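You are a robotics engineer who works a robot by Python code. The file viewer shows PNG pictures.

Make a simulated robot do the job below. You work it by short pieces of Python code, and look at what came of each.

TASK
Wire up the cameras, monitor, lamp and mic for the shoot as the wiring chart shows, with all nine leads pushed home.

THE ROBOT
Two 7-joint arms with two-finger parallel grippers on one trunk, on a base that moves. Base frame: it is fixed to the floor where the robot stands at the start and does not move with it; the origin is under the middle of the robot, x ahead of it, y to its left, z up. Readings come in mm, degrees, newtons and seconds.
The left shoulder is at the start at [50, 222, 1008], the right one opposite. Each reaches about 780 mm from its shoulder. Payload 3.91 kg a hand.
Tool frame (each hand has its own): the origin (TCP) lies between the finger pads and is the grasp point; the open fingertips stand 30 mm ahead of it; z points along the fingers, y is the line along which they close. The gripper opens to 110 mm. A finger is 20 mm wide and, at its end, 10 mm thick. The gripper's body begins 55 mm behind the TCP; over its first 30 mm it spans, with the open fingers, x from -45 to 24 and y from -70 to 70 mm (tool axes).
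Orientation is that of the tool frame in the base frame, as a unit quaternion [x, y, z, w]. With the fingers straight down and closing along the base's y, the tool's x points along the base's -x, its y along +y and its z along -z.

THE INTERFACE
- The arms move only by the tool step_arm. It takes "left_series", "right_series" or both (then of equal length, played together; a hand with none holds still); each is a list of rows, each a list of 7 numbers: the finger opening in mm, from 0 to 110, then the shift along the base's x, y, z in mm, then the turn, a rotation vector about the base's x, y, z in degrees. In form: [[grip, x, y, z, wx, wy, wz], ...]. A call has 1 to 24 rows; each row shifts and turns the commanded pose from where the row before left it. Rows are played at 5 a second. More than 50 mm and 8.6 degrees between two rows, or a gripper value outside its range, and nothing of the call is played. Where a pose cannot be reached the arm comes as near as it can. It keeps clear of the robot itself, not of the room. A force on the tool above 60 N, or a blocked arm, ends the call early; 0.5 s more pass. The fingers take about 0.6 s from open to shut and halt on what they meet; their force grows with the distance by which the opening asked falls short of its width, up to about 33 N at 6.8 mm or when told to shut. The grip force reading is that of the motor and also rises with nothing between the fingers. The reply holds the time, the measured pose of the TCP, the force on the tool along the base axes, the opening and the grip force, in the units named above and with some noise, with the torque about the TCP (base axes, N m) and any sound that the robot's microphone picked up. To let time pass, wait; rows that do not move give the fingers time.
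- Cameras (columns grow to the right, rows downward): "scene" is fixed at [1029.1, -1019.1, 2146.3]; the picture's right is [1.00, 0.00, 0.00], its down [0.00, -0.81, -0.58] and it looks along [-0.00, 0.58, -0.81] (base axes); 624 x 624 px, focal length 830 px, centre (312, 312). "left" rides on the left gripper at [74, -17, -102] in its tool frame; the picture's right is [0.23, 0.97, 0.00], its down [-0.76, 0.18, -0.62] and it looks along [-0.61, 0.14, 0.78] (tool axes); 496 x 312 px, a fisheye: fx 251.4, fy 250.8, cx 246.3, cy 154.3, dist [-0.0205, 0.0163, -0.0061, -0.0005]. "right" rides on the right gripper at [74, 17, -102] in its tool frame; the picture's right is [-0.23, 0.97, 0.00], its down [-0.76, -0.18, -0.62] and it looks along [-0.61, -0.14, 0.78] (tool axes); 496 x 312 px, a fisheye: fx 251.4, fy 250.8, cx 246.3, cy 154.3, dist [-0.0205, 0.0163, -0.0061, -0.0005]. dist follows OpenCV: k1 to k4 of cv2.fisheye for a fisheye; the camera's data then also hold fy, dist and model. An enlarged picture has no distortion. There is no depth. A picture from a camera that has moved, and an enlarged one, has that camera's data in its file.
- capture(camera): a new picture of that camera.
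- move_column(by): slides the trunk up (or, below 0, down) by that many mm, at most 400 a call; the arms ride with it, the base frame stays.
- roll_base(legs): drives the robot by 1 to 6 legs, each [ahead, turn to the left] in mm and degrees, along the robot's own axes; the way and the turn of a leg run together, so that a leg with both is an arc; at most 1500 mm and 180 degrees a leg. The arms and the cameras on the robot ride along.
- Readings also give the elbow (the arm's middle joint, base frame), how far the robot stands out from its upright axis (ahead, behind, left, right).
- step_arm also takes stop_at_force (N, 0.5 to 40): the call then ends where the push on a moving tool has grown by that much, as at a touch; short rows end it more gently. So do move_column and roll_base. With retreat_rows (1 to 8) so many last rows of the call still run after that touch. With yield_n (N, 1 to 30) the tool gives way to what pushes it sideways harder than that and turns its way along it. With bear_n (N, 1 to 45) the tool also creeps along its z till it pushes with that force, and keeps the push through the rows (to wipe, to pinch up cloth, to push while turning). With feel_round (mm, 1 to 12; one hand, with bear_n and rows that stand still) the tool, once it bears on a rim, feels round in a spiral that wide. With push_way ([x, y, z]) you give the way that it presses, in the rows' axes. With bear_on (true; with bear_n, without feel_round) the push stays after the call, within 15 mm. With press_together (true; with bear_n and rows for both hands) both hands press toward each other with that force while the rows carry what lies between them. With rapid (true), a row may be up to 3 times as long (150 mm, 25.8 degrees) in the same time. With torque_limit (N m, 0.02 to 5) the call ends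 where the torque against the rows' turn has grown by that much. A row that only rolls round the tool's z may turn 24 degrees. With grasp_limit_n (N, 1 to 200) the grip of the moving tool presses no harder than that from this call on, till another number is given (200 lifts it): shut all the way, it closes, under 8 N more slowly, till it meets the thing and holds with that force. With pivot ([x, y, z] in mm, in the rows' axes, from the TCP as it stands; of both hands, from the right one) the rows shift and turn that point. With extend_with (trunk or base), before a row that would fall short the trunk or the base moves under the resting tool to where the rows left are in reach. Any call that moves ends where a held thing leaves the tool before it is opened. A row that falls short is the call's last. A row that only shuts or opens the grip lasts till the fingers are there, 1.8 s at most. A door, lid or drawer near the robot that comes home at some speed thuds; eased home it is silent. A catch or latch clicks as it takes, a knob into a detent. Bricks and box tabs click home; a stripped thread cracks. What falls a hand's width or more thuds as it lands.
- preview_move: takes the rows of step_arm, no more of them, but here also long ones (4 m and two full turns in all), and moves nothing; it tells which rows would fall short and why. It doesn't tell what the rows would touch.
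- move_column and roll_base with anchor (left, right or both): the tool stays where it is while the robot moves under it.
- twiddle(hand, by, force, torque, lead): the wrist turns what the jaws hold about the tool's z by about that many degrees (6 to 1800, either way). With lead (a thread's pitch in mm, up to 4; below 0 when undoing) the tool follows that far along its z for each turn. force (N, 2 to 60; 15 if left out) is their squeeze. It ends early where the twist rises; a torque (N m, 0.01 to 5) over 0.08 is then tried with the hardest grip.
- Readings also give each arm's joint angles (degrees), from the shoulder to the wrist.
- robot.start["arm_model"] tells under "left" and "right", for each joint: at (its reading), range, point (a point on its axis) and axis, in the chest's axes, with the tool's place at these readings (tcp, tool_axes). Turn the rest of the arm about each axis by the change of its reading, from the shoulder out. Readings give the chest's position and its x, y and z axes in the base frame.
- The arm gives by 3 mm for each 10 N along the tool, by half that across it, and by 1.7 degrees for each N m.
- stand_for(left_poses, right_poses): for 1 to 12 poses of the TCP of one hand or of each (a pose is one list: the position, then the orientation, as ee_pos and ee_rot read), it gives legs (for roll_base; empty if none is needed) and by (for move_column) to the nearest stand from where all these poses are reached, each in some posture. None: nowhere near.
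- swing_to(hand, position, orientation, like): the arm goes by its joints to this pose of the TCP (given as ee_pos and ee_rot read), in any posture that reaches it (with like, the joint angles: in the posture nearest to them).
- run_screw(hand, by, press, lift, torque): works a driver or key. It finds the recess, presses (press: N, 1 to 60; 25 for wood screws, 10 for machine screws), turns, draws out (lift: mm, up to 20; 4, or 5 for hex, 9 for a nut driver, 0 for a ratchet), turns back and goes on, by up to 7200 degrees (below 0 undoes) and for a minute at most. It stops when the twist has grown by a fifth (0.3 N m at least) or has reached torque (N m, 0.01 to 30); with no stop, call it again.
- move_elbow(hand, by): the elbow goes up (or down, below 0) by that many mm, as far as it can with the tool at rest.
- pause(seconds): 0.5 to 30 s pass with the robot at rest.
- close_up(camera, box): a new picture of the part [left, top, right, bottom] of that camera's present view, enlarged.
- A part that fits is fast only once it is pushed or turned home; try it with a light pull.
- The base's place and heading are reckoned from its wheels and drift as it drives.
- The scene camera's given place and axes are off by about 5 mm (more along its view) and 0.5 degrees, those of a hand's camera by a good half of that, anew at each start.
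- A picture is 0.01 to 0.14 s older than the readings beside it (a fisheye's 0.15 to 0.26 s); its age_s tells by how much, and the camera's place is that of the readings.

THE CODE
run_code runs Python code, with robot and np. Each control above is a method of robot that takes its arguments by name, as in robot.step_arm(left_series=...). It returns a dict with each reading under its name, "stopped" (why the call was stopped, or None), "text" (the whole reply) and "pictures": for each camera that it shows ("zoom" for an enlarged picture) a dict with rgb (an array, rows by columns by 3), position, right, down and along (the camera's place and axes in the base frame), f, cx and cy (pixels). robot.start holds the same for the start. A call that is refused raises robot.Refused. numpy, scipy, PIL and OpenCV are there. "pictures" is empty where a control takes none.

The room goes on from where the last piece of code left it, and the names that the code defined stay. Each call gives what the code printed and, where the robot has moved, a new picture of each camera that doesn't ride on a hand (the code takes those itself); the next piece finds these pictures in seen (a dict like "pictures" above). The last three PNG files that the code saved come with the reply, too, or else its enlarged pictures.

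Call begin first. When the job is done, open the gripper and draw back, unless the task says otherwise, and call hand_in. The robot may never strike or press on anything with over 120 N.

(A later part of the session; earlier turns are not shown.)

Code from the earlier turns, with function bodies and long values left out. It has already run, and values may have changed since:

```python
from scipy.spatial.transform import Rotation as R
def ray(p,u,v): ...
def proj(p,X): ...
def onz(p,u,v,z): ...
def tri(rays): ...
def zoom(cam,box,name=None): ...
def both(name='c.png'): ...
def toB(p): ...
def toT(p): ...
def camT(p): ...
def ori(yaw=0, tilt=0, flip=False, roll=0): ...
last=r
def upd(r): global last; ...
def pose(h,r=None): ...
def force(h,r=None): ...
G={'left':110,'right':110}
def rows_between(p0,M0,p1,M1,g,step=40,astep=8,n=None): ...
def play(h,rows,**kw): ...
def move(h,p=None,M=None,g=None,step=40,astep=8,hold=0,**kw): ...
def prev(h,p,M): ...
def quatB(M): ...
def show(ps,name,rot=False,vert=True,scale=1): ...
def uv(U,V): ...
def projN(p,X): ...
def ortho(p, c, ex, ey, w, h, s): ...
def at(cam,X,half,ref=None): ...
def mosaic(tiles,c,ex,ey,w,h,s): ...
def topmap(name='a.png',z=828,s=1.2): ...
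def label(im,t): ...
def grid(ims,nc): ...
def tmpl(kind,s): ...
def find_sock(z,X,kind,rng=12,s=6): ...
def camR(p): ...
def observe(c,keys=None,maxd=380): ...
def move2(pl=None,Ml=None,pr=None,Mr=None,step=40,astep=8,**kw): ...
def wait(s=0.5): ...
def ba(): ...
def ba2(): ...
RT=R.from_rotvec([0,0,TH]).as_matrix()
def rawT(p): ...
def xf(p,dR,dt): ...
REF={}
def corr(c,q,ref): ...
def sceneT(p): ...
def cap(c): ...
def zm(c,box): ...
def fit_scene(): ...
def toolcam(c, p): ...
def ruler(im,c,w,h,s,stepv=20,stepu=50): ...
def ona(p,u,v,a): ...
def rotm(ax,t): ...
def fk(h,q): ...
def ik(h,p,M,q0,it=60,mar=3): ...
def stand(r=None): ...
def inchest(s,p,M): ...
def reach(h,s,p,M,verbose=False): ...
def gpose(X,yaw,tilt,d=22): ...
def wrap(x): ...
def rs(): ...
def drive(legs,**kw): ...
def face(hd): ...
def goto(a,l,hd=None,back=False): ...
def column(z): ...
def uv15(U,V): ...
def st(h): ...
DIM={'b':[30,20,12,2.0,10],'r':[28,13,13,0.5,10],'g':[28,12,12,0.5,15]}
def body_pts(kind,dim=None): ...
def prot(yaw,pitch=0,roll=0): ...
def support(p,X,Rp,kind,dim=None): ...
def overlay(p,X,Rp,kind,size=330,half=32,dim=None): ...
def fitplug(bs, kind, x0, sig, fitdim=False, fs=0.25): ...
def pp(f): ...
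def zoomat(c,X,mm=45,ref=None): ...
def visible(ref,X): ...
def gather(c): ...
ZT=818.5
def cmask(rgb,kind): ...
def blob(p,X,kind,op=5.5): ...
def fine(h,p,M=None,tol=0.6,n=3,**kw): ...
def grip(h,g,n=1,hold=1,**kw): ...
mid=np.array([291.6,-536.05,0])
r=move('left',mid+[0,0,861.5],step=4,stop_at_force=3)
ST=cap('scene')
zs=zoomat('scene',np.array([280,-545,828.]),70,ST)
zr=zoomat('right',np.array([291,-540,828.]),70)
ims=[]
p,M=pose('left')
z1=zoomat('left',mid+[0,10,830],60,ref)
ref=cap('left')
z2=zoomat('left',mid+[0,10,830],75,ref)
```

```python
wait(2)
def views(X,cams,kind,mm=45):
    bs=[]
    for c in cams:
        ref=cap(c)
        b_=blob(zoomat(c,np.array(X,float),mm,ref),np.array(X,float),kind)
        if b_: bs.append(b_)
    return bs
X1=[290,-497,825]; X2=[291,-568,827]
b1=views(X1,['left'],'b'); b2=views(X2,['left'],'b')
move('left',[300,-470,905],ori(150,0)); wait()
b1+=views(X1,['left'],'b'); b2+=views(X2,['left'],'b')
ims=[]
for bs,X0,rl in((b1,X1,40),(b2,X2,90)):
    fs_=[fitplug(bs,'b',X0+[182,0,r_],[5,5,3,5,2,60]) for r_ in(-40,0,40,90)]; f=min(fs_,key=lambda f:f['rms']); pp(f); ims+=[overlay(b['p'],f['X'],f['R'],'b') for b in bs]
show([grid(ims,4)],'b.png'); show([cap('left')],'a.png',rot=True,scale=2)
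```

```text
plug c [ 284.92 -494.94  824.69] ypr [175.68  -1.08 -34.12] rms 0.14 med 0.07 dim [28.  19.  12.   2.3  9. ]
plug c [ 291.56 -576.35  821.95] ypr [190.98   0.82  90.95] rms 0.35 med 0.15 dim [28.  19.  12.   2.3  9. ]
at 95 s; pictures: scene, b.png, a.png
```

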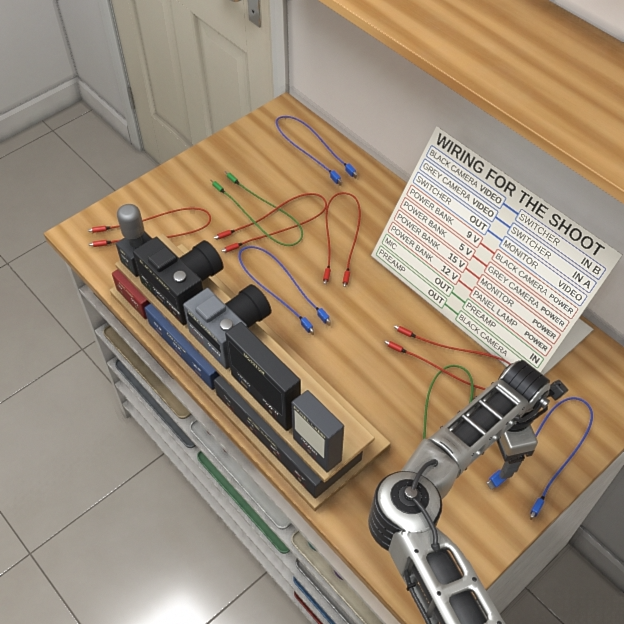

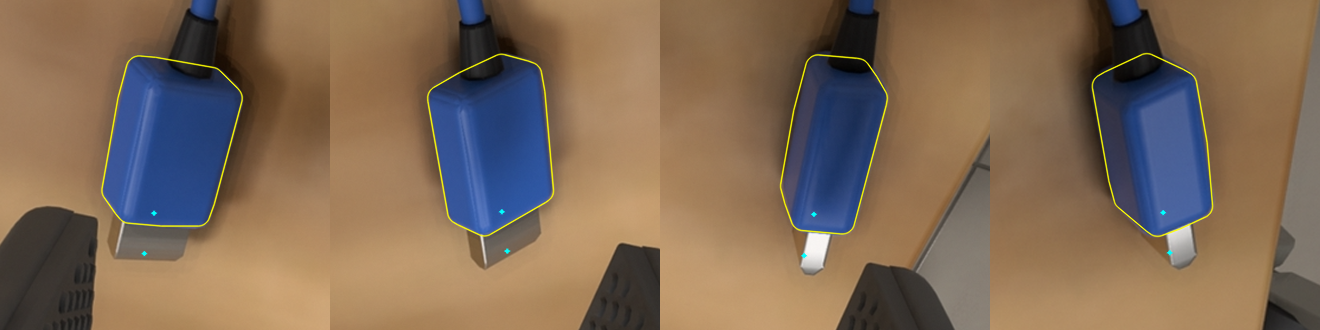

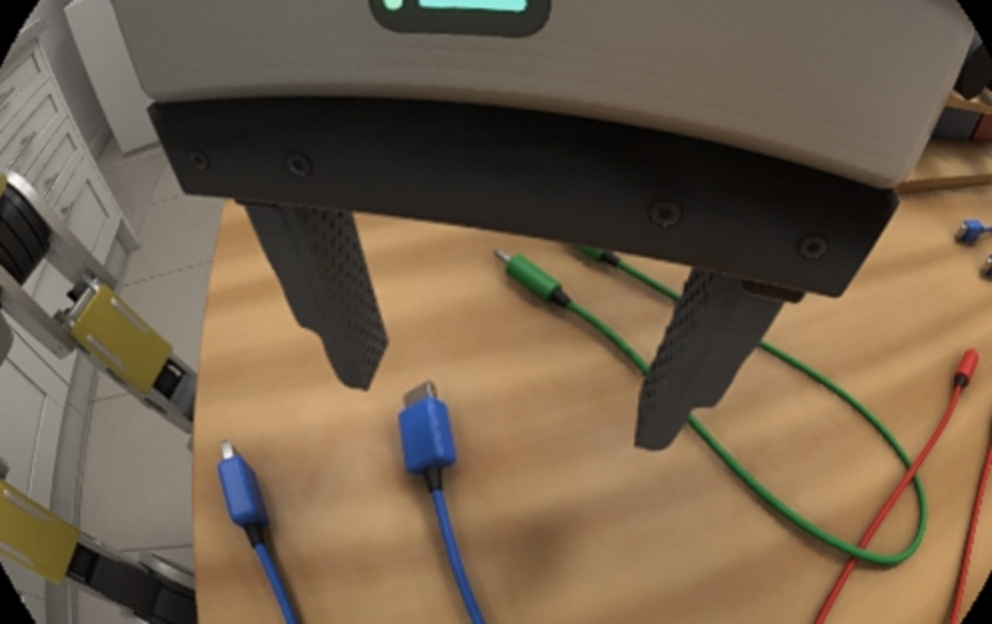

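```python
def grasp_pose(f,tilt,g=17,clear=0.8,zt=None):
    zt=ZT if zt is None else zt
    yaw=f['yaw']; M=ori(yaw,tilt); ax=np.array([np.cos(np.radians(yaw)),np.sin(np.radians(yaw)),0])
    X=f['c']+ax*(DIM[f['kind']][0]/2-g); X[2]=zt+6
    t=np.radians(abs(tilt)); d=(6-clear-10*np.sin(t))/np.cos(t)
    return X-(30-d)*M[:,2],M
f1=min([fitplug(b1,'b',X1+[182,0,r_],[5,5,3,5,2,60]) for r_ in(-40,)],key=lambda f:f['rms'])
f2=fitplug(b2,'b',X2+[188,0,90],[5,5,3,5,2,60])
p,M=grasp_pose(f1,14); print(p)
move('left',p+[0,0,35],M,g=40); fine('left',p+[0,0,12],M); 
r=move('left',p+[0,0,-2],M,step=1.5,stop_at_force=3); st('left')
p0,_=pose('left')
if r['stopped']: move('left',p0+[0,0,0.7])
ref=cap('left'); z1=zoomat('left',f1['c'],40,ref)
grip('left',0,n=1,hold=3,grasp_limit_n=10); wait(); st('left')
ref=cap('left'); z2=zoomat('left',f1['c'],40,ref)
show([z1,z2],'a.png',rot=True,vert=False)
```

```text
[ 294.44 -495.64  850.83]
STOPPED stopped in row 9 (left hand): the force on the tool changed by as much as was asked; the commanded pose now lies on the row's line, as far along as the tool got
left p [ 293.4  -495.17  850.9 ] z [-0.239, 0.022, -0.971] y [-0.079, -0.997, -0.003] F [ 0.03 -0.71  1.3 ] gap 40.1 gf 0.1 q [82, 4, -102, 64, -93, 89, -4] el [59, -515, 1113] stop stopped in row 9 (left hand): the force on the tool changed by as much as was asked; the commanded pose now lies on the row's line, as far along as the tool got
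left p [ 293.98 -495.43  853.3 ] z [-0.239, 0.021, -0.971] y [-0.077, -0.997, -0.003] F [0.06 0.22 0.1 ] gap 21.4 gf 8.8 q [82, 4, -102, 65, -93, 89, -4] el [57, -514, 1111] stop None
at 104 s; pictures: scene, a.png
```

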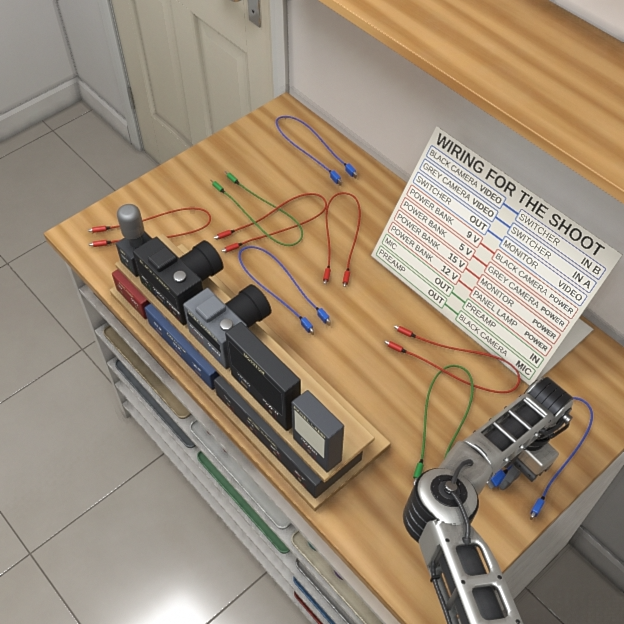

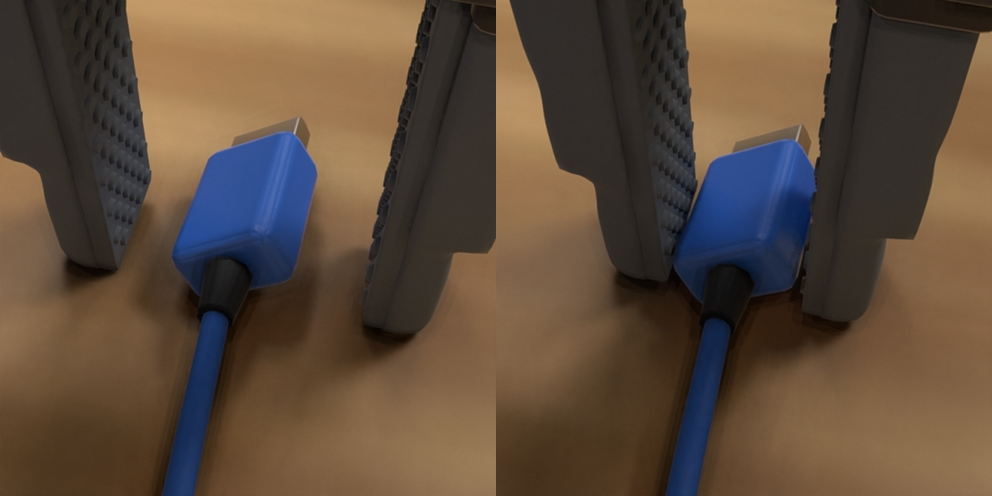

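```python
grip('left',40,grasp_limit_n=200)
c=f1['c'].copy()
move('left',[c[0],c[1]+3,880],ori(f1['yaw'],0)); grip('left',0)
move('left',[c[0],c[1]+3,873]); 
r=move('left',[c[0],c[1]+3,858],step=1,stop_at_force=3); st('left')
ref=cap('left'); z1=zoomat('left',c,40,ref)
p,M=pose('left'); move('left',p+[0,0,15],step=3); move('left',[c[0]+5,c[1],885],g=60); wait(1)
b1=views(c,['left'],'b'); f1=fitplug(b1,'b',list(c)+[176,0,-10],[5,5,1,5,1,60]); pp(f1)
show([z1,b1[0]['p']],'a.png',rot=True,vert=False)
```

```text
STOPPED stopped in row 7 (left hand): the force on the tool changed by as much as was asked; the commanded pose now lies on the row's line, as far along as the tool got
left p [ 284.24 -491.42  869.2 ] z [-0.002, -0.004, -1.0] y [-0.071, -0.997, 0.004] F [ 0.19 -1.12 -0.4 ] gap 0.0 gf 22.2 q [82, 16, -98, 80, -95, 79, 0] el [3, -491, 1117] stop stopped in row 7 (left hand): the force on the tool changed by as much as was asked; the commanded pose now lies on the row's line, as far along as the tool got
plug c [ 283.61 -497.06  823.94] ypr [176.85  -0.61 -29.46] rms 0.1 med 0.07 dim [28.  19.  12.   2.3  9. ]
at 112 s; pictures: scene, a.png
```

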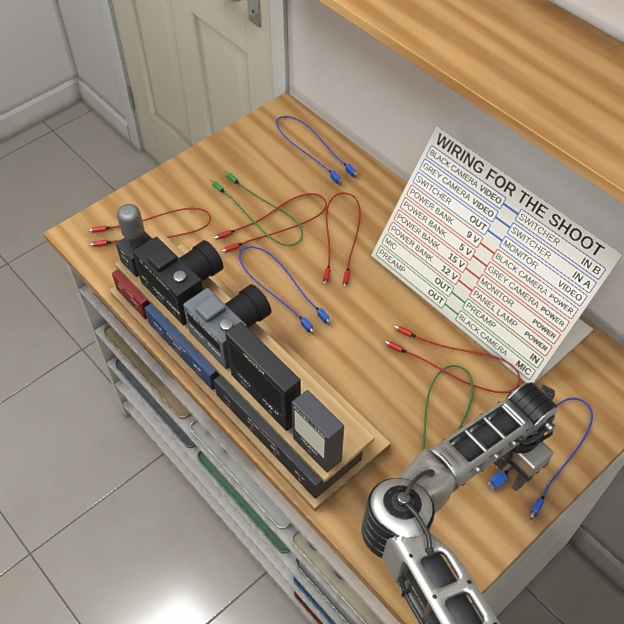

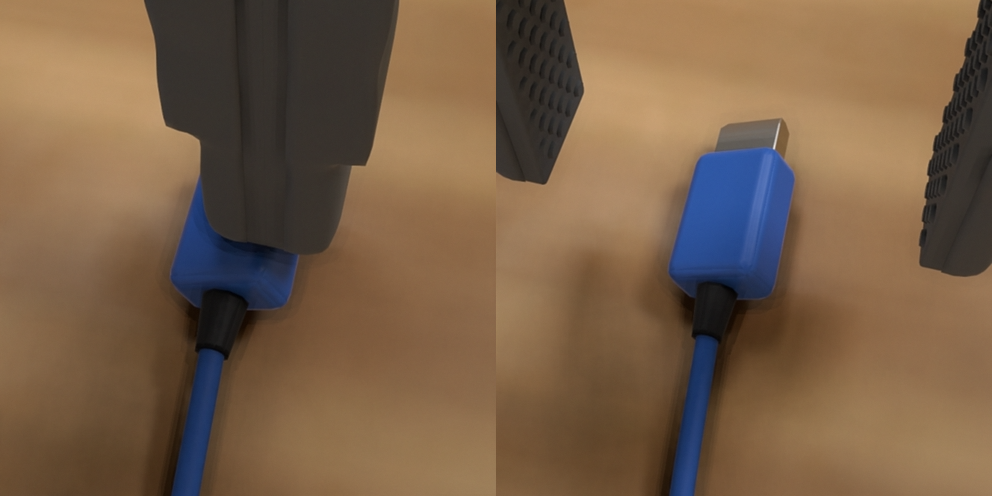

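```python
c=f1['c'].copy()
grip('left',0); fine('left',np.array([c[0],c[1]-1,871.]),ori(f1['yaw'],0))
r=move('left',[c[0],c[1]-1,862],step=1,stop_at_force=2); st('left')
p,M=pose('left'); rows=[]; al=np.radians(np.linspace(26,58,11)); dl=np.diff(21.5*np.sin(al)); dz=np.diff(21.5*np.cos(al)); dz*= (p[2]-861.6)/-dz.sum()
for a_,b_ in zip(dl,dz): rows.append([0]+list(RT@[0,a_,b_])+[0,0,0])
r=play('left',rows,stop_at_force=8); st('left')
ref=cap('left'); z1=zoomat('left',c,40,ref)
p,M=pose('left'); move('left',p+[0,0,15],step=3); move('left',[c[0]+5,c[1]+5,885],g=60); wait(1)
b1=views(c+[0,5,0],['left'],'b'); f1=fitplug(b1,'b',list(c+[0,5,0])+[176,0,-10],[5,5,1,5,1,60]); pp(f1)
show([z1,b1[0]['p']],'a.png',rot=True,vert=False)
```

```text
left p [ 284.55 -498.2   862.7 ] z [0.003, 0.003, -1.0] y [-0.056, -0.998, -0.003] F [ 0.48  0.23 -0.6 ] gap 0.3 gf 24.5 q [82, 16, -99, 82, -97, 78, 2] el [4, -492, 1115] stop None
left p [ 284.98 -492.09  860.5 ] z [0.004, 0.0, -1.0] y [-0.056, -0.998, -0.001] F [-0.39 -0.73  2.4 ] gap 0.3 gf 25.0 q [82, 16, -98, 80, -96, 78, 1] el [1, -492, 1114] stop None
plug c [ 283.8  -499.21  824.83] ypr [181.03  -0.07 -33.73] rms 0.12 med 0.07 dim [28.  19.  12.   2.3  9. ]
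at 122 s; pictures: scene, a.png
```

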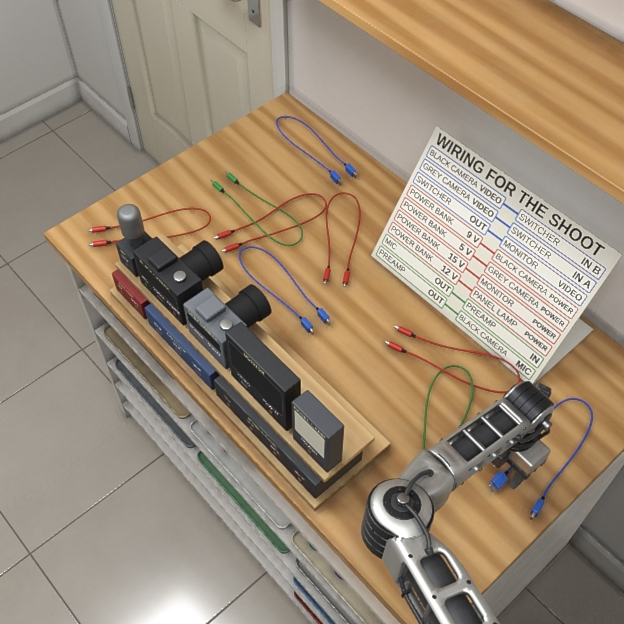

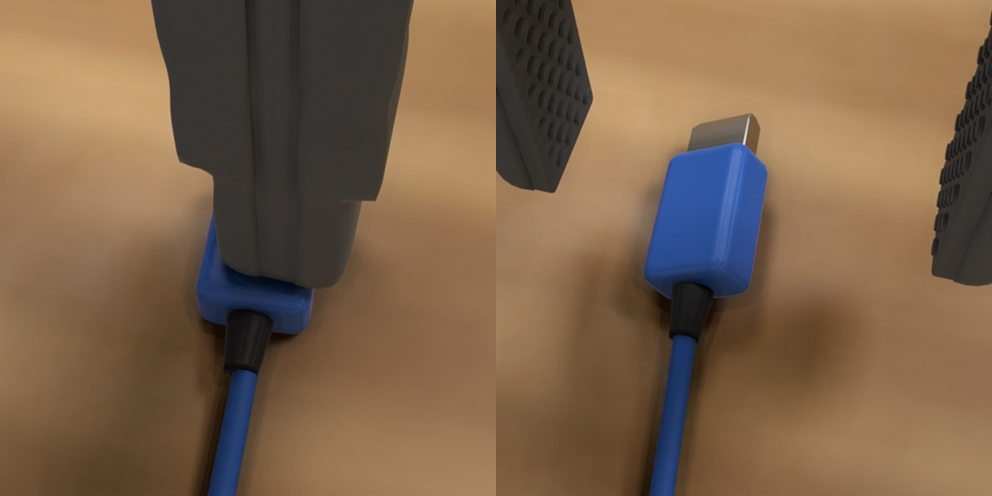

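```python
move('left',[200,-400,960],ori(176,0),g=110); st('left')
move('right',[330,-660,960],ori(-40,0),g=110); st('right')
move('right',[295,-590,905],ori(-140,0)); st('right')
move('right',[280,-577,900],ori(-170,0)); wait(); st('right')
X2=[291.5,-576,826]
b2=views(X2,['right'],'b'); f2=fitplug(b2,'b',X2+[190,0,90],[5,5,0.5,5,1,10]); pp(f2)
b1=views(f1['c'],['right'],'b'); ff=fitplug(b1,'b',list(f1['c'])+[180,0,-30],[5,5,5,5,1,30]); pp(ff)
show([REF['right']],'a.png',rot=True,scale=2)
show([overlay(b2[0]['p'],f2['X'],f2['R'],'b'),overlay(b1[0]['p'],ff['X'],ff['R'],'b')],'b.png',vert=False)
```

```text
left p [ 199.73 -400.52  959.6 ] z [0.004, 0.0, -1.0] y [-0.071, -0.997, -0.001] F [ 0.04  0.64 -0.5 ] gap 109.8 gf 0.1 q [91, 33, -93, 83, -89, 87, -15] el [-82, -476, 1163] stop None
right p [ 329.6  -662.19  958.9 ] z [-0.001, -0.002, -1.0] y [0.645, 0.764, -0.002] F [ 0.36 -0.05 -0.3 ] gap 110.2 gf 0.0 q [107, 30, -110, 120, -82, 73, 7] el [549, -832, 1228] stop None
right p [ 293.69 -589.24  906.4 ] z [-0.004, -0.002, -1.0] y [0.642, -0.767, -0.001] F [-0.08  0.21 -0.8 ] gap 110.2 gf 0.0 q [102, 14, -115, 100, -82, 66, 103] el [498, -761, 1216] stop None
right p [ 281.08 -576.79  901.  ] z [0.005, -0.004, -1.0] y [0.181, -0.983, 0.004] F [-0.56 -0.17  0.  ] gap 110.2 gf 0.0 q [102, 9, -117, 96, -80, 65, 132] el [475, -750, 1209] stop None
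plug c [ 290.02 -573.31  823.79] ypr [192.06  -0.13  91.07] rms 0.29 med 0.11 dim [28.  19.  12.   2.3  9. ]
plug c [ 282.2  -496.47  827.29] ypr [180.84   0.12 -33.21] rms 0.12 med 0.06 dim [28.  19.  12.   2.3  9. ]
at 131 s; pictures: scene, a.png, b.png
```

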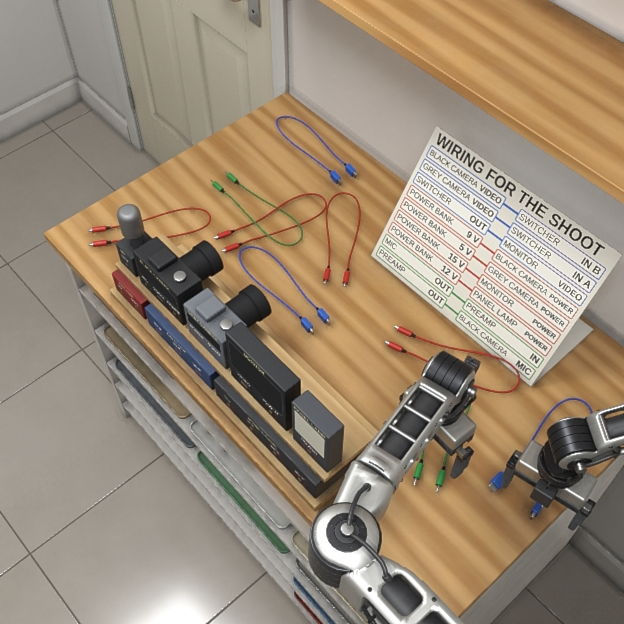

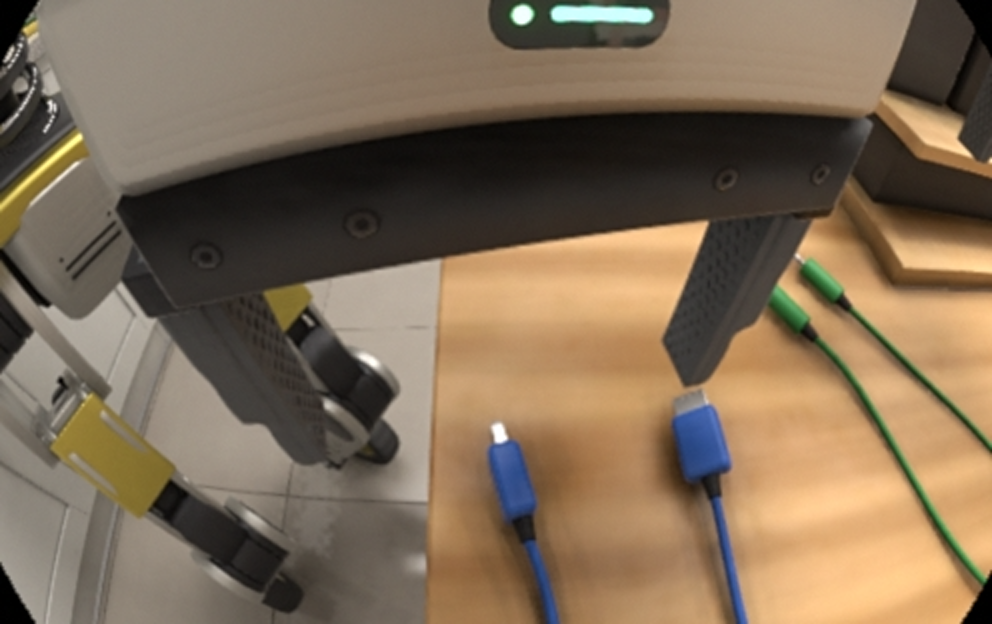

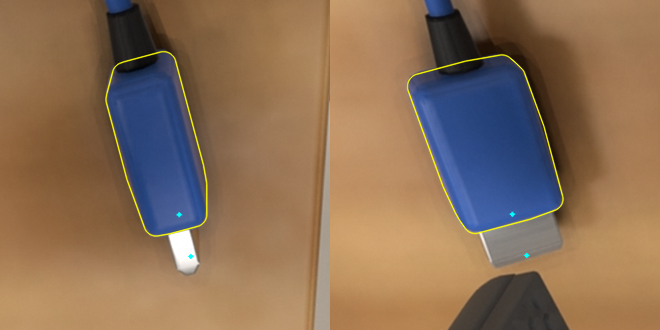

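```python
c=np.array([290.3,-573.3,0]); yaw=192
move('right',c+[0,0,885],ori(yaw,0),g=30); fine('right',c+[0,0,870],ori(yaw,0)); r=move('right',c+[0,0,855.5],step=3,stop_at_force=3); st('right')
grip('right',0,hold=3,grasp_limit_n=15); st('right')
move('right',c+[0,0,870],step=5)
def about(h,Xp,Mn,Xn=None,**kw):
    p,M=pose(h); t=M.T@(np.array(Xp,float)-p); Xn=np.array(Xp if Xn is None else Xn,float)
    rv=R.from_matrix(Mn@M.T).as_rotvec(); n=int(max(1,np.ceil(np.degrees(np.linalg.norm(rv))/kw.pop('astep',6)),np.ceil(np.linalg.norm(Xn-Xp)/kw.pop('step',30))))
    rows=[]; pp_=p
    for i in range(1,n+1):
        Mi=R.from_rotvec(rv*i/n).as_matrix()@M; pi=np.array(Xp)+(Xn-Xp)*i/n-Mi@t
        rows.append([float(G[h])]+list(RT@(pi-pp_))+list(np.degrees(RT@rv/n))); pp_=pi
    return play(h,rows,**kw)
Xc=c+[0,0,843.]
about('right',Xc,ori(186,0,roll=-55),[290,-562,842]); wait(1); st('right')
ST=cap('scene'); zs=zoomat('scene',np.array([350,-530,828.]),160,ST)
b1=views(f1['c'],['scene'],'b'); ff=fitplug(b1,'b',list(f1['c'])+[180,0,-30],[15,15,1,5,1,30]); pp(ff)
show([zs,overlay(b1[0]['p'],ff['X'],ff['R'],'b')],'a.png',vert=False)
```

```text
right p [ 290.53 -574.44  855.3 ] z [-0.004, -0.001, -1.0] y [0.213, -0.977, -0.0] F [ 1.01 -0.38 -0.2 ] gap 30.7 gf 0.1 q [96, 9, -120, 93, -84, 61, 130] el [478, -745, 1181] stop None
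right p [ 290.61 -574.65  855.  ] z [-0.004, -0.001, -1.0] y [0.213, -0.977, -0.0] F [ 0.26  0.58 -0.9 ] gap 11.4 gf 12.8 q [96, 9, -120, 93, -84, 61, 130] el [478, -745, 1181] stop None
right p [ 291.54 -582.54  862.6 ] z [-0.082, 0.706, -0.703] y [0.085, -0.698, -0.711] F [-0.93  0.31 -0.8 ] gap 11.4 gf 13.1 q [62, 34, -97, 122, -164, 61, 159] el [552, -866, 1036] stop None
plug c [ 267.95 -485.64  824.74] ypr [185.03  14.8   -9.22] rms 0.24 med 0.1 dim [28.  19.  12.   2.3  9. ]
at 141 s; pictures: scene, a.png
```

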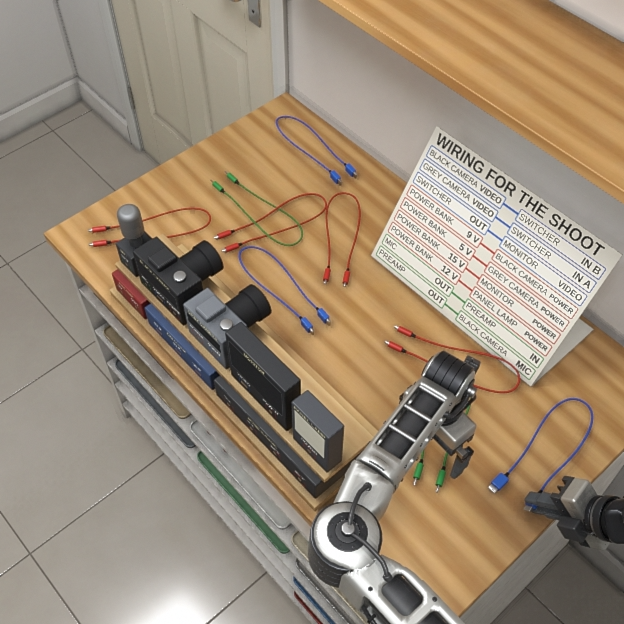

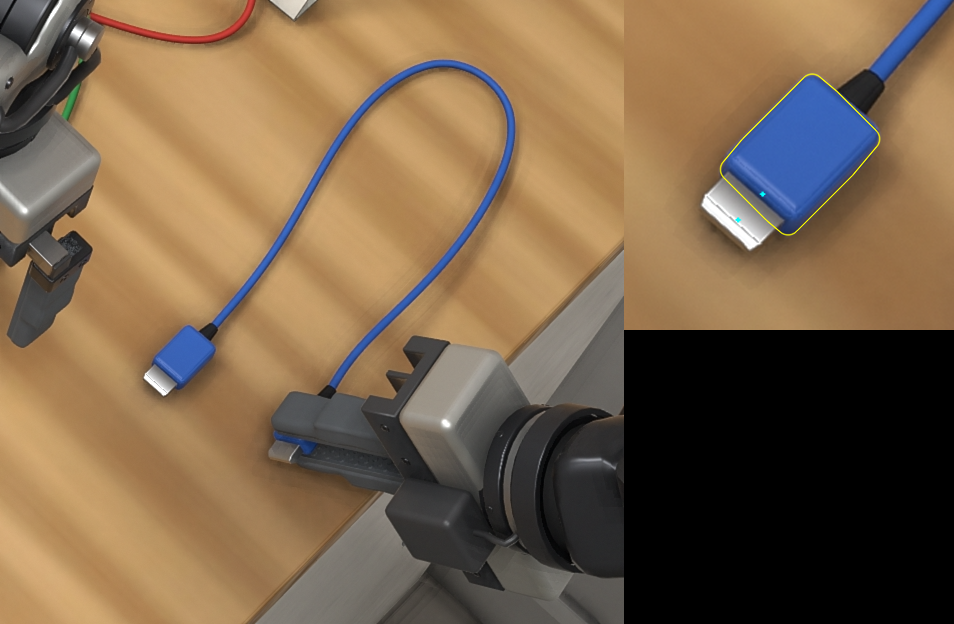

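```python
p,M=pose('right'); move('right',p+[0,0,-3],step=2,stop_at_force=3)
grip('right',24,hold=2,grasp_limit_n=200)
p,M=pose('right'); move('right',p-25*M[:,2]+[0,0,4],step=6)
move('right',[285,-575,905],ori(-174,0),g=80); wait(1); st('right')
X1=[282,-496,824.5]; X2=[290,-565,824.5]
b2=views(X2,['right'],'b'); b1=views(X1,['right'],'b')
move('right',[325,-550,900],ori(-150,15)); wait(); st('right')
b2+=views(X2,['right'],'b'); b1+=views(X1,['right'],'b')
f1=fitplug(b1,'b',X1+[182,0,0],[15,15,3,5,2,30],fitdim=True); pp(f1)
f2=fitplug(b2,'b',X2+[186,0,0],[15,15,3,5,2,30],fitdim=True); pp(f2)
show([REF['right']],'a.png',rot=True,scale=2)
show([grid([overlay(b['p'],f['X'],f['R'],'b',dim=f['dim']) for f,bs in((f1,b1),(f2,b2)) for b in bs],4)],'b.png')
```

```text
right p [ 283.69 -573.48  905.5 ] z [0.002, -0.001, -1.0] y [0.105, -0.994, 0.001] F [ 1.06  0.12 -0.6 ] gap 79.9 gf 0.1 q [75, 15, -84, 96, -104, 93, 135] el [495, -770, 1086] stop None
right p [ 324.73 -551.5   900.7 ] z [-0.225, -0.129, -0.966] y [0.5, -0.866, -0.001] F [0.12 0.57 0.1 ] gap 79.9 gf 0.1 q [73, 17, -80, 80, -92, 92, 92] el [507, -778, 1081] stop None
plug c [ 285.1  -499.19  825.19] ypr [180.34  -0.26   0.04] rms 0.11 med 0.08 dim [27.99 18.94 11.63  2.78  9.  ]
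plug c [ 289.7  -559.08  829.64] ypr [183.59   1.13  -0.51] rms 0.46 med 0.14 dim [27.4  12.02 16.53  2.8   9.  ]
at 149 s; pictures: scene, a.png, b.png
```

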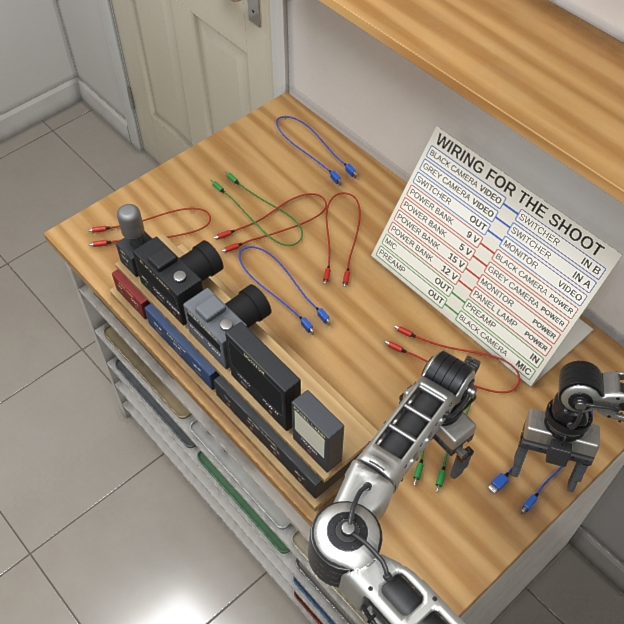

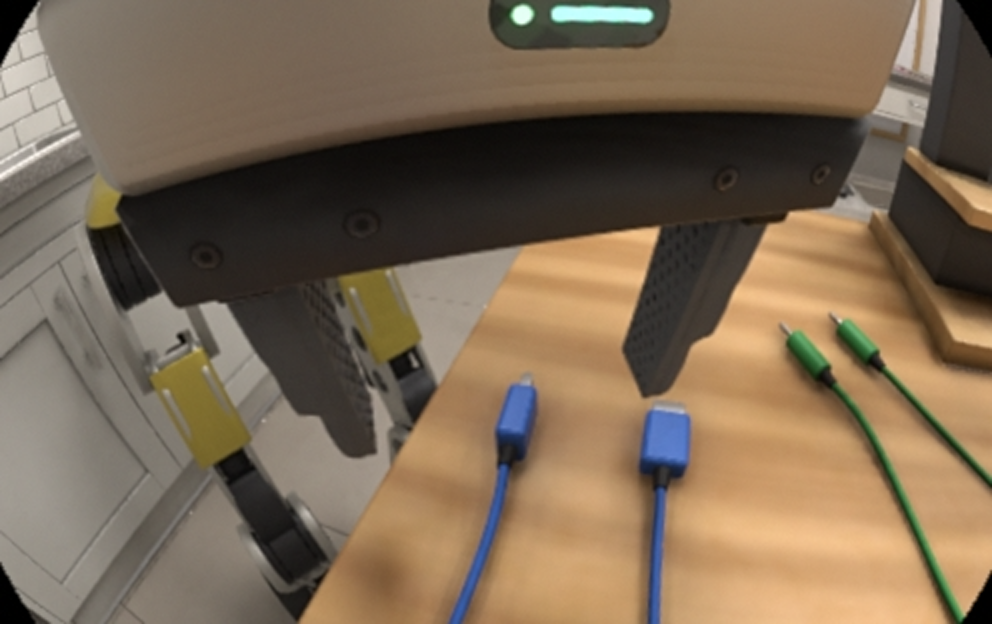

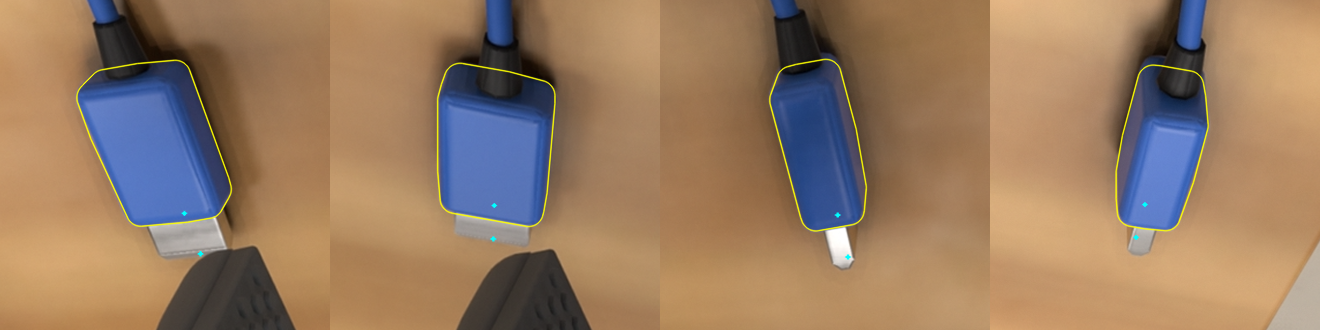

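```python
ZT=819.0
DIM['b']=[28,19,11.7,2.7,9]
move('right',[340,-730,930],ori(-150,0),g=110); st('right')
def look_plug(h,c0,yaw,kind,roll=0,zsig=0.3,z=None):
    wait(0.5); c0=np.array([c0[0],c0[1],(ZT+6) if z is None else z]); bs=views(c0,[h],kind)
    f=fitplug(bs,kind,list(c0)+[yaw,0,roll],[15,15,zsig,15,0.5,20]); pp(f); return f,overlay(bs[0]['p'],f['X'],f['R'],kind)
def pick(h,c0,yaw,kind,tilt,g=17,op=None,close=True):
    op=op or (34 if kind=='b' else 28)
    f=dict(c=np.array(c0,float),yaw=yaw,kind=kind); p,M=grasp_pose(f,tilt,g)
    move(h,p+[0,0,40],M,g=60); f,im=look_plug(h,c0,yaw,kind)
    p,M=grasp_pose(f,tilt,g); G[h]=op
    fine(h,p+[0,0,14],M); f,im2=look_plug(h,f['c'],f['yaw'],kind); p,M=grasp_pose(f,tilt,g)
    move(h,p+[0,0,5],M,step=4); 
    r=move(h,p+[0,0,-2.5],M,step=1.2,stop_at_force=2.5); wait(0.5); st(h); print('aimed',p)
    if not r['stopped']: move(h,pose(h)[0]+[0,0,0.3])
    if close: grip(h,0,hold=2,grasp_limit_n=12); grip(h,0,hold=2,grasp_limit_n=200); wait(0.5); st(h)
    z=zoomat(h,f['c'],40)
    return f,[im,im2],z
f,ims,z=pick('left',f1['c'],f1['yaw'],'b',14)
show(ims+[z['rgb'][::-1,::-1]],'a.png',vert=False)
```

```text
right p [ 341.58 -730.38  929.8 ] z [-0.002, 0.0, -1.0] y [0.497, -0.868, -0.001] F [ 0.64 -0.04  0.  ] gap 109.8 gf 0.0 q [73, 43, -82, 134, -101, 96, 121] el [581, -890, 1097] stop None
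plug c [ 285.36 -501.    824.3 ] ypr [179.81   0.19  -0.25] rms 0.1 med 0.07 dim [28.  19.  11.7  2.7  9. ]
plug c [ 285.8  -500.14  823.82] ypr [179.99   0.12  -0.15] rms 0.07 med 0.05 dim [28.  19.  11.7  2.7  9. ]
STOPPED stopped in row 6 (left hand): the force on the tool changed by as much as was asked; the commanded pose now lies on the row's line, as far along as the tool got
left p [ 296.05 -500.43  852.9 ] z [-0.244, 0.003, -0.97] y [-0.004, -1.0, -0.002] F [ 0.28  0.15 -0.8 ] gap 33.9 gf 0.1 q [81, 3, -102, 64, -92, 89, 0] el [68, -519, 1108] stop None
aimed [ 295.36 -500.14  851.33]
left p [ 295.98 -500.37  852.9 ] z [-0.244, 0.003, -0.97] y [-0.004, -1.0, -0.002] F [-0.45 -1.08 -0.4 ] gap 17.6 gf 33.0 q [81, 3, -102, 64, -92, 89, 0] el [68, -519, 1108] stop None
at 160 s; pictures: scene, a.png
```

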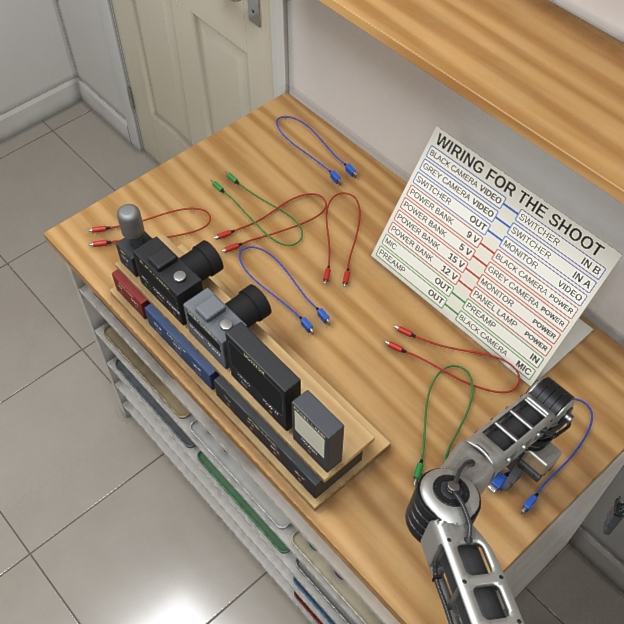

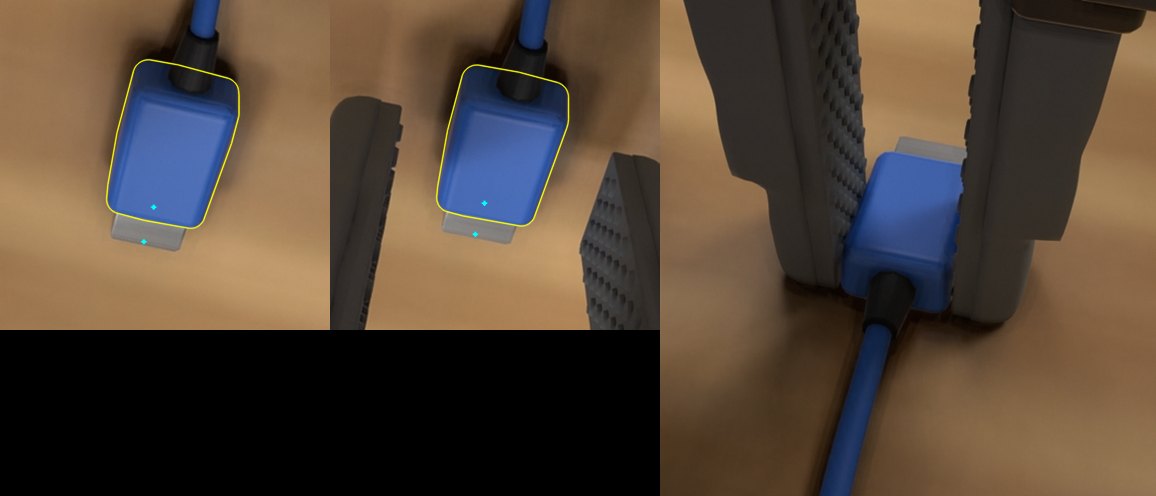

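```python
p,M=pose('left'); HELD={}
HELD['left']=dict(kind='b',X=M.T@(f['X']+[0,0,ZT+6-f['X'][2]]-p),R=M.T@prot(f['yaw']))
print(HELD)
move('left',p+[0,0,30],step=8); move('left',[290,-420,920],ori(170,14),step=15); wait(); st('left')
ST=cap('scene'); zs1=zoomat('scene',np.array([350,-500,828.]),160,ST)
move('left',[290,-420,930],ori(170,14,roll=30),step=15,astep=5); wait(1); st('left')
ST=cap('scene'); zs2=zoomat('scene',np.array([350,-500,828.]),160,ST)
show([zs1,zs2],'a.png',vert=False)
```

```text
{'left': {'kind': 'b', 'X': array([-16.65,  -0.06,  32.95]), 'R': array([[-0.97,  0.  , -0.24],
       [ 0.  ,  1.  , -0.  ],
       [ 0.24, -0.  , -0.97]])}}
left p [ 290.43 -419.64  919.7 ] z [-0.234, 0.036, -0.972] y [-0.164, -0.986, 0.003] F [-0.58 -1.23 -0.8 ] gap 17.6 gf 32.9 q [88, 4, -100, 52, -91, 94, -23] el [62, -515, 1148] stop None
left p [ 287.46 -421.12  928.4 ] z [-0.295, -0.256, -0.921] y [-0.171, -0.934, 0.314] F [-0.38  0.48 -0.2 ] gap 17.6 gf 33.0 q [85, -13, -99, 10, -82, 107, -51] el [130, -564, 1134] stop None
at 166 s; pictures: scene, a.png
```

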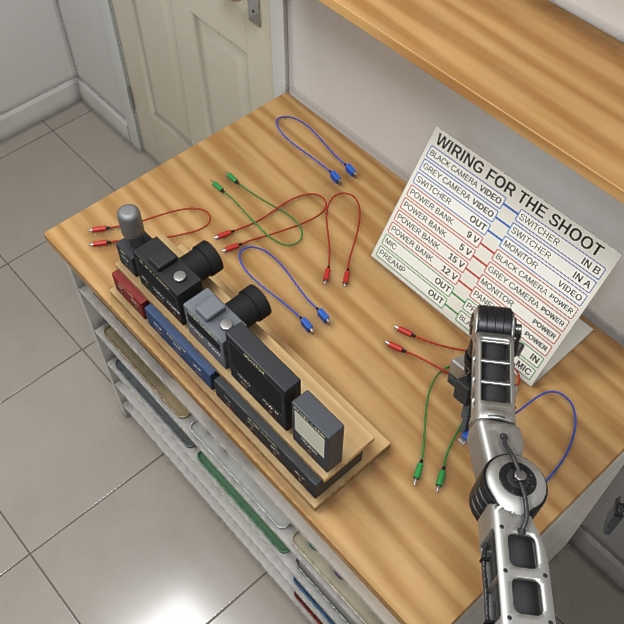

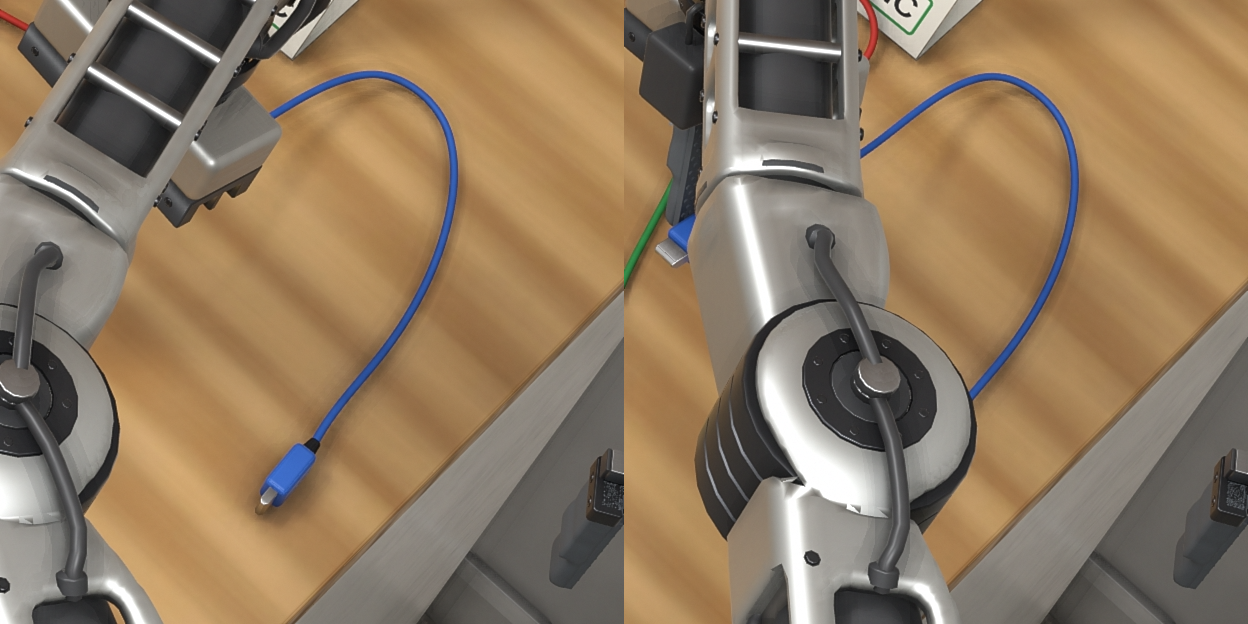

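```python
move('left',[210,-390,940],ori(170,14,roll=30),step=15,astep=5); st('left')
move('right',[310,-610,940],ori(-170,0)); wait(); st('right')
Rr=cap('right'); show([Rr],'a.png',rot=True,scale=2)
```

```text
left p [ 210.32 -392.32  939.6 ] z [-0.322, -0.431, -0.843] y [-0.153, -0.855, 0.496] F [-1.32 -0.56 -0.4 ] gap 17.6 gf 32.4 q [85, -4, -108, 9, -70, 115, -62] el [96, -535, 1129] stop None
right p [ 310.27 -609.78  940.4 ] z [0.001, 0.004, -1.0] y [0.173, -0.985, -0.004] F [ 0.11 -0.77 -0.2 ] gap 109.8 gf 0.0 q [76, 23, -80, 107, -102, 98, 133] el [528, -796, 1098] stop None
at 169 s; pictures: scene, a.png
```

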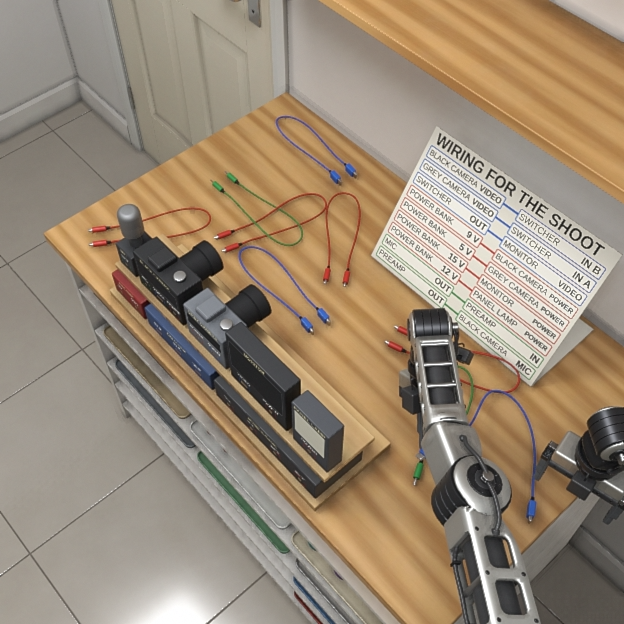

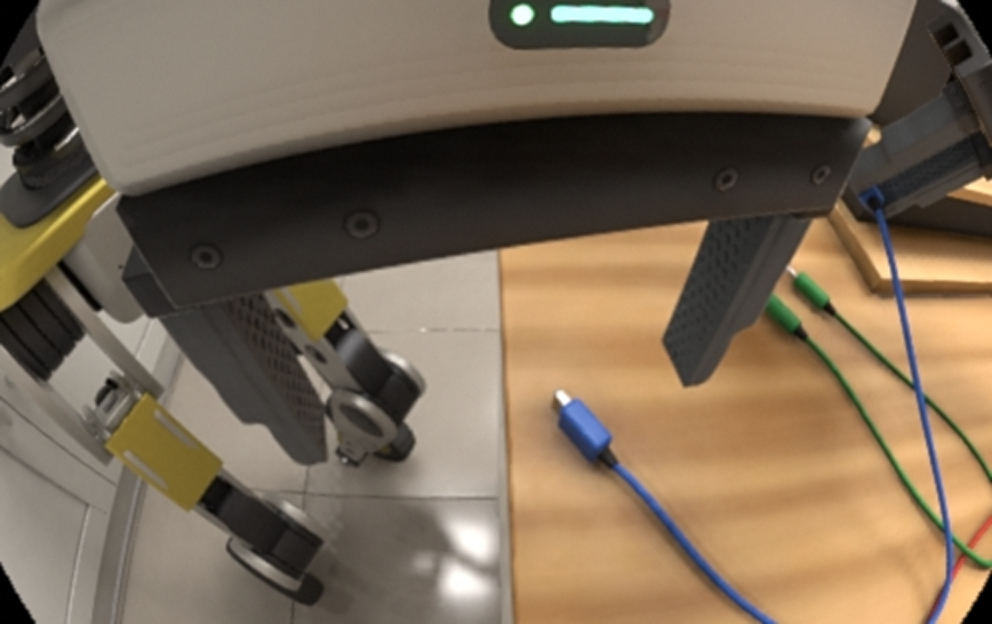

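```python
move('right',[320,-680,950],ori(-160,0))
move('left',[190,-420,1080],ori(175,14),step=15,astep=5); wait(1); st('left')
Rr=cap('right'); ST=cap('scene'); zs=zoomat('scene',np.array([300,-500,900.]),220,ST)
show([Rr],'a.png',rot=True,scale=2); show([zs],'b.png')
```

```text
left p [ 191.19 -418.04 1081.1 ] z [-0.236, 0.014, -0.972] y [-0.081, -0.997, 0.005] F [ 0.34  0.37 -0.2 ] gap 17.6 gf 32.8 q [113, 23, -106, 76, -72, 102, -17] el [-41, -497, 1263] stop None
at 174 s; pictures: scene, a.png, b.png
```

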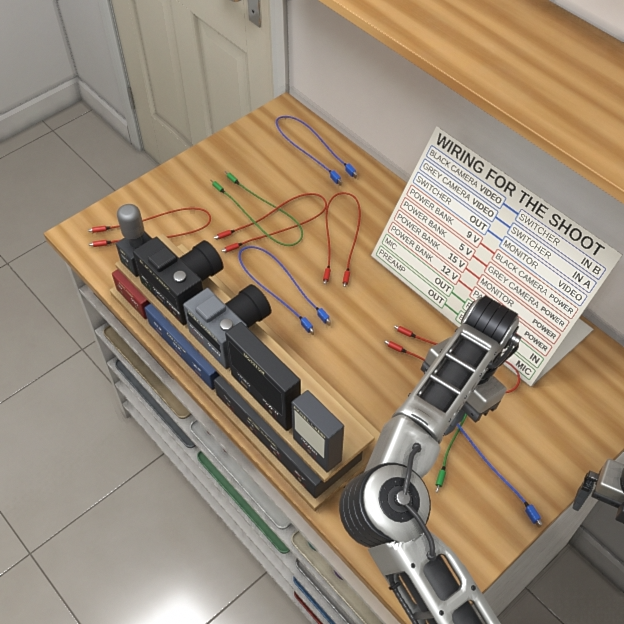

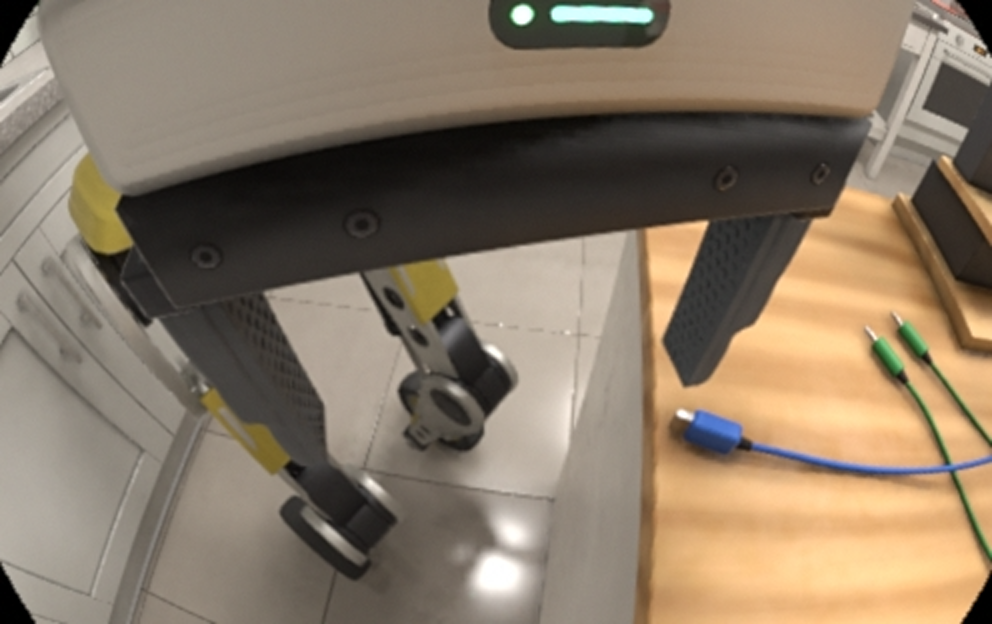

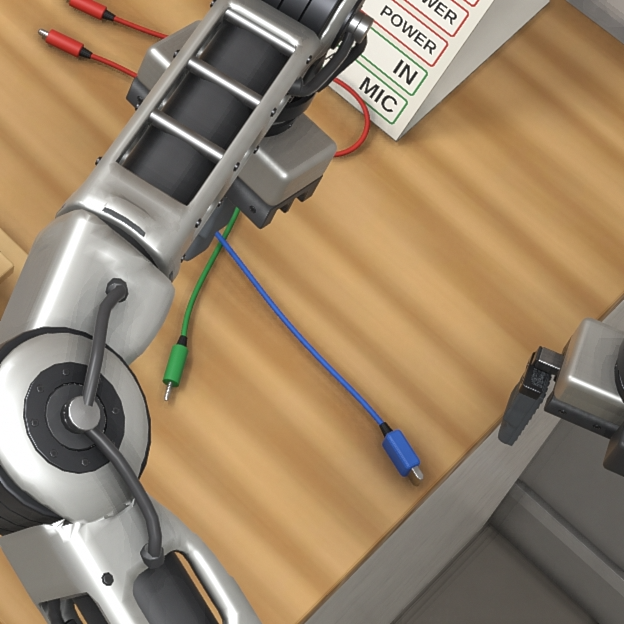

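```python
move('right',[330,-720,1000],ori(-100,0)); st('right')
move('right',[330,-720,1050],ori(0,0)); st('right')
move('left',[190,-460,1200],ori(120,14),step=20,astep=6); st('left')
r=column(1230)
st('left'); st('right')
s=stand()
for p,M in(([170,-470,1350],ori(61,45)),([170,-470,1500],ori(61,90)),([170,-470,1550],ori(61,100))):
    reach('left',s,p,M,True)
print(prev('left',[170,-470,1500],ori(61,90))['text'])
wait(); ST=cap('scene'); zs=zoomat('scene',np.array([250,-480,950.]),300,ST); show([zs],'b.png')
```

```text
right p [ 329.12 -719.69 1000.9 ] z [-0.004, 0.001, -1.0] y [0.985, -0.174, -0.004] F [-0.34 -0.37 -0.6 ] gap 109.8 gf 0.0 q [87, 39, -78, 133, -85, 99, 74] el [579, -860, 1138] stop None
right p [ 330.99 -721.8  1050.1 ] z [-0.003, 0.008, -1.0] y [0.003, 1.0, 0.008] F [ 0.4  -1.04 -0.1 ] gap 109.8 gf 0.0 q [94, 39, -73, 130, -76, 102, -25] el [573, -860, 1175] stop None
left p [ 189.02 -460.19 1199.6 ] z [-0.118, 0.208, -0.971] y [-0.867, -0.498, -0.001] F [-0.08  0.21 -0.2 ] gap 17.6 gf 32.4 q [128, 25, -102, 85, -69, 105, -65] el [-68, -528, 1327] stop None
column None 1228.8 [-472.0, 11.0]
left p [ 189.04 -460.75 1268.3 ] z [-0.12, 0.206, -0.971] y [-0.866, -0.5, 0.001] F [ 0.53  0.73 -0.6 ] gap 17.6 gf 33.1 q [129, 25, -102, 85, -68, 104, -66] el [-71, -528, 1398] stop None
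right p [ 330.59 -722.39 1120.2 ] z [-0.002, 0.007, -1.0] y [0.007, 1.0, 0.007] F [-1.    0.24 -0.5 ] gap 109.8 gf 0.0 q [93, 39, -74, 131, -77, 102, -25] el [576, -860, 1248] stop None
left err 0.0 q [ 121.   41.  -73.  110.  -97.  101. -113.] elbow [-143. -513. 1357.]
left err 0.0 q [ 130.   43.  -73.  116. -130.   88. -112.] elbow [-163. -531. 1380.]
left err 0.2 q [ 131.   42.  -73.  112. -138.   83. -113.] elbow [-159. -534. 1388.]
every row is in reach
at 184 s; pictures: scene, b.png
```

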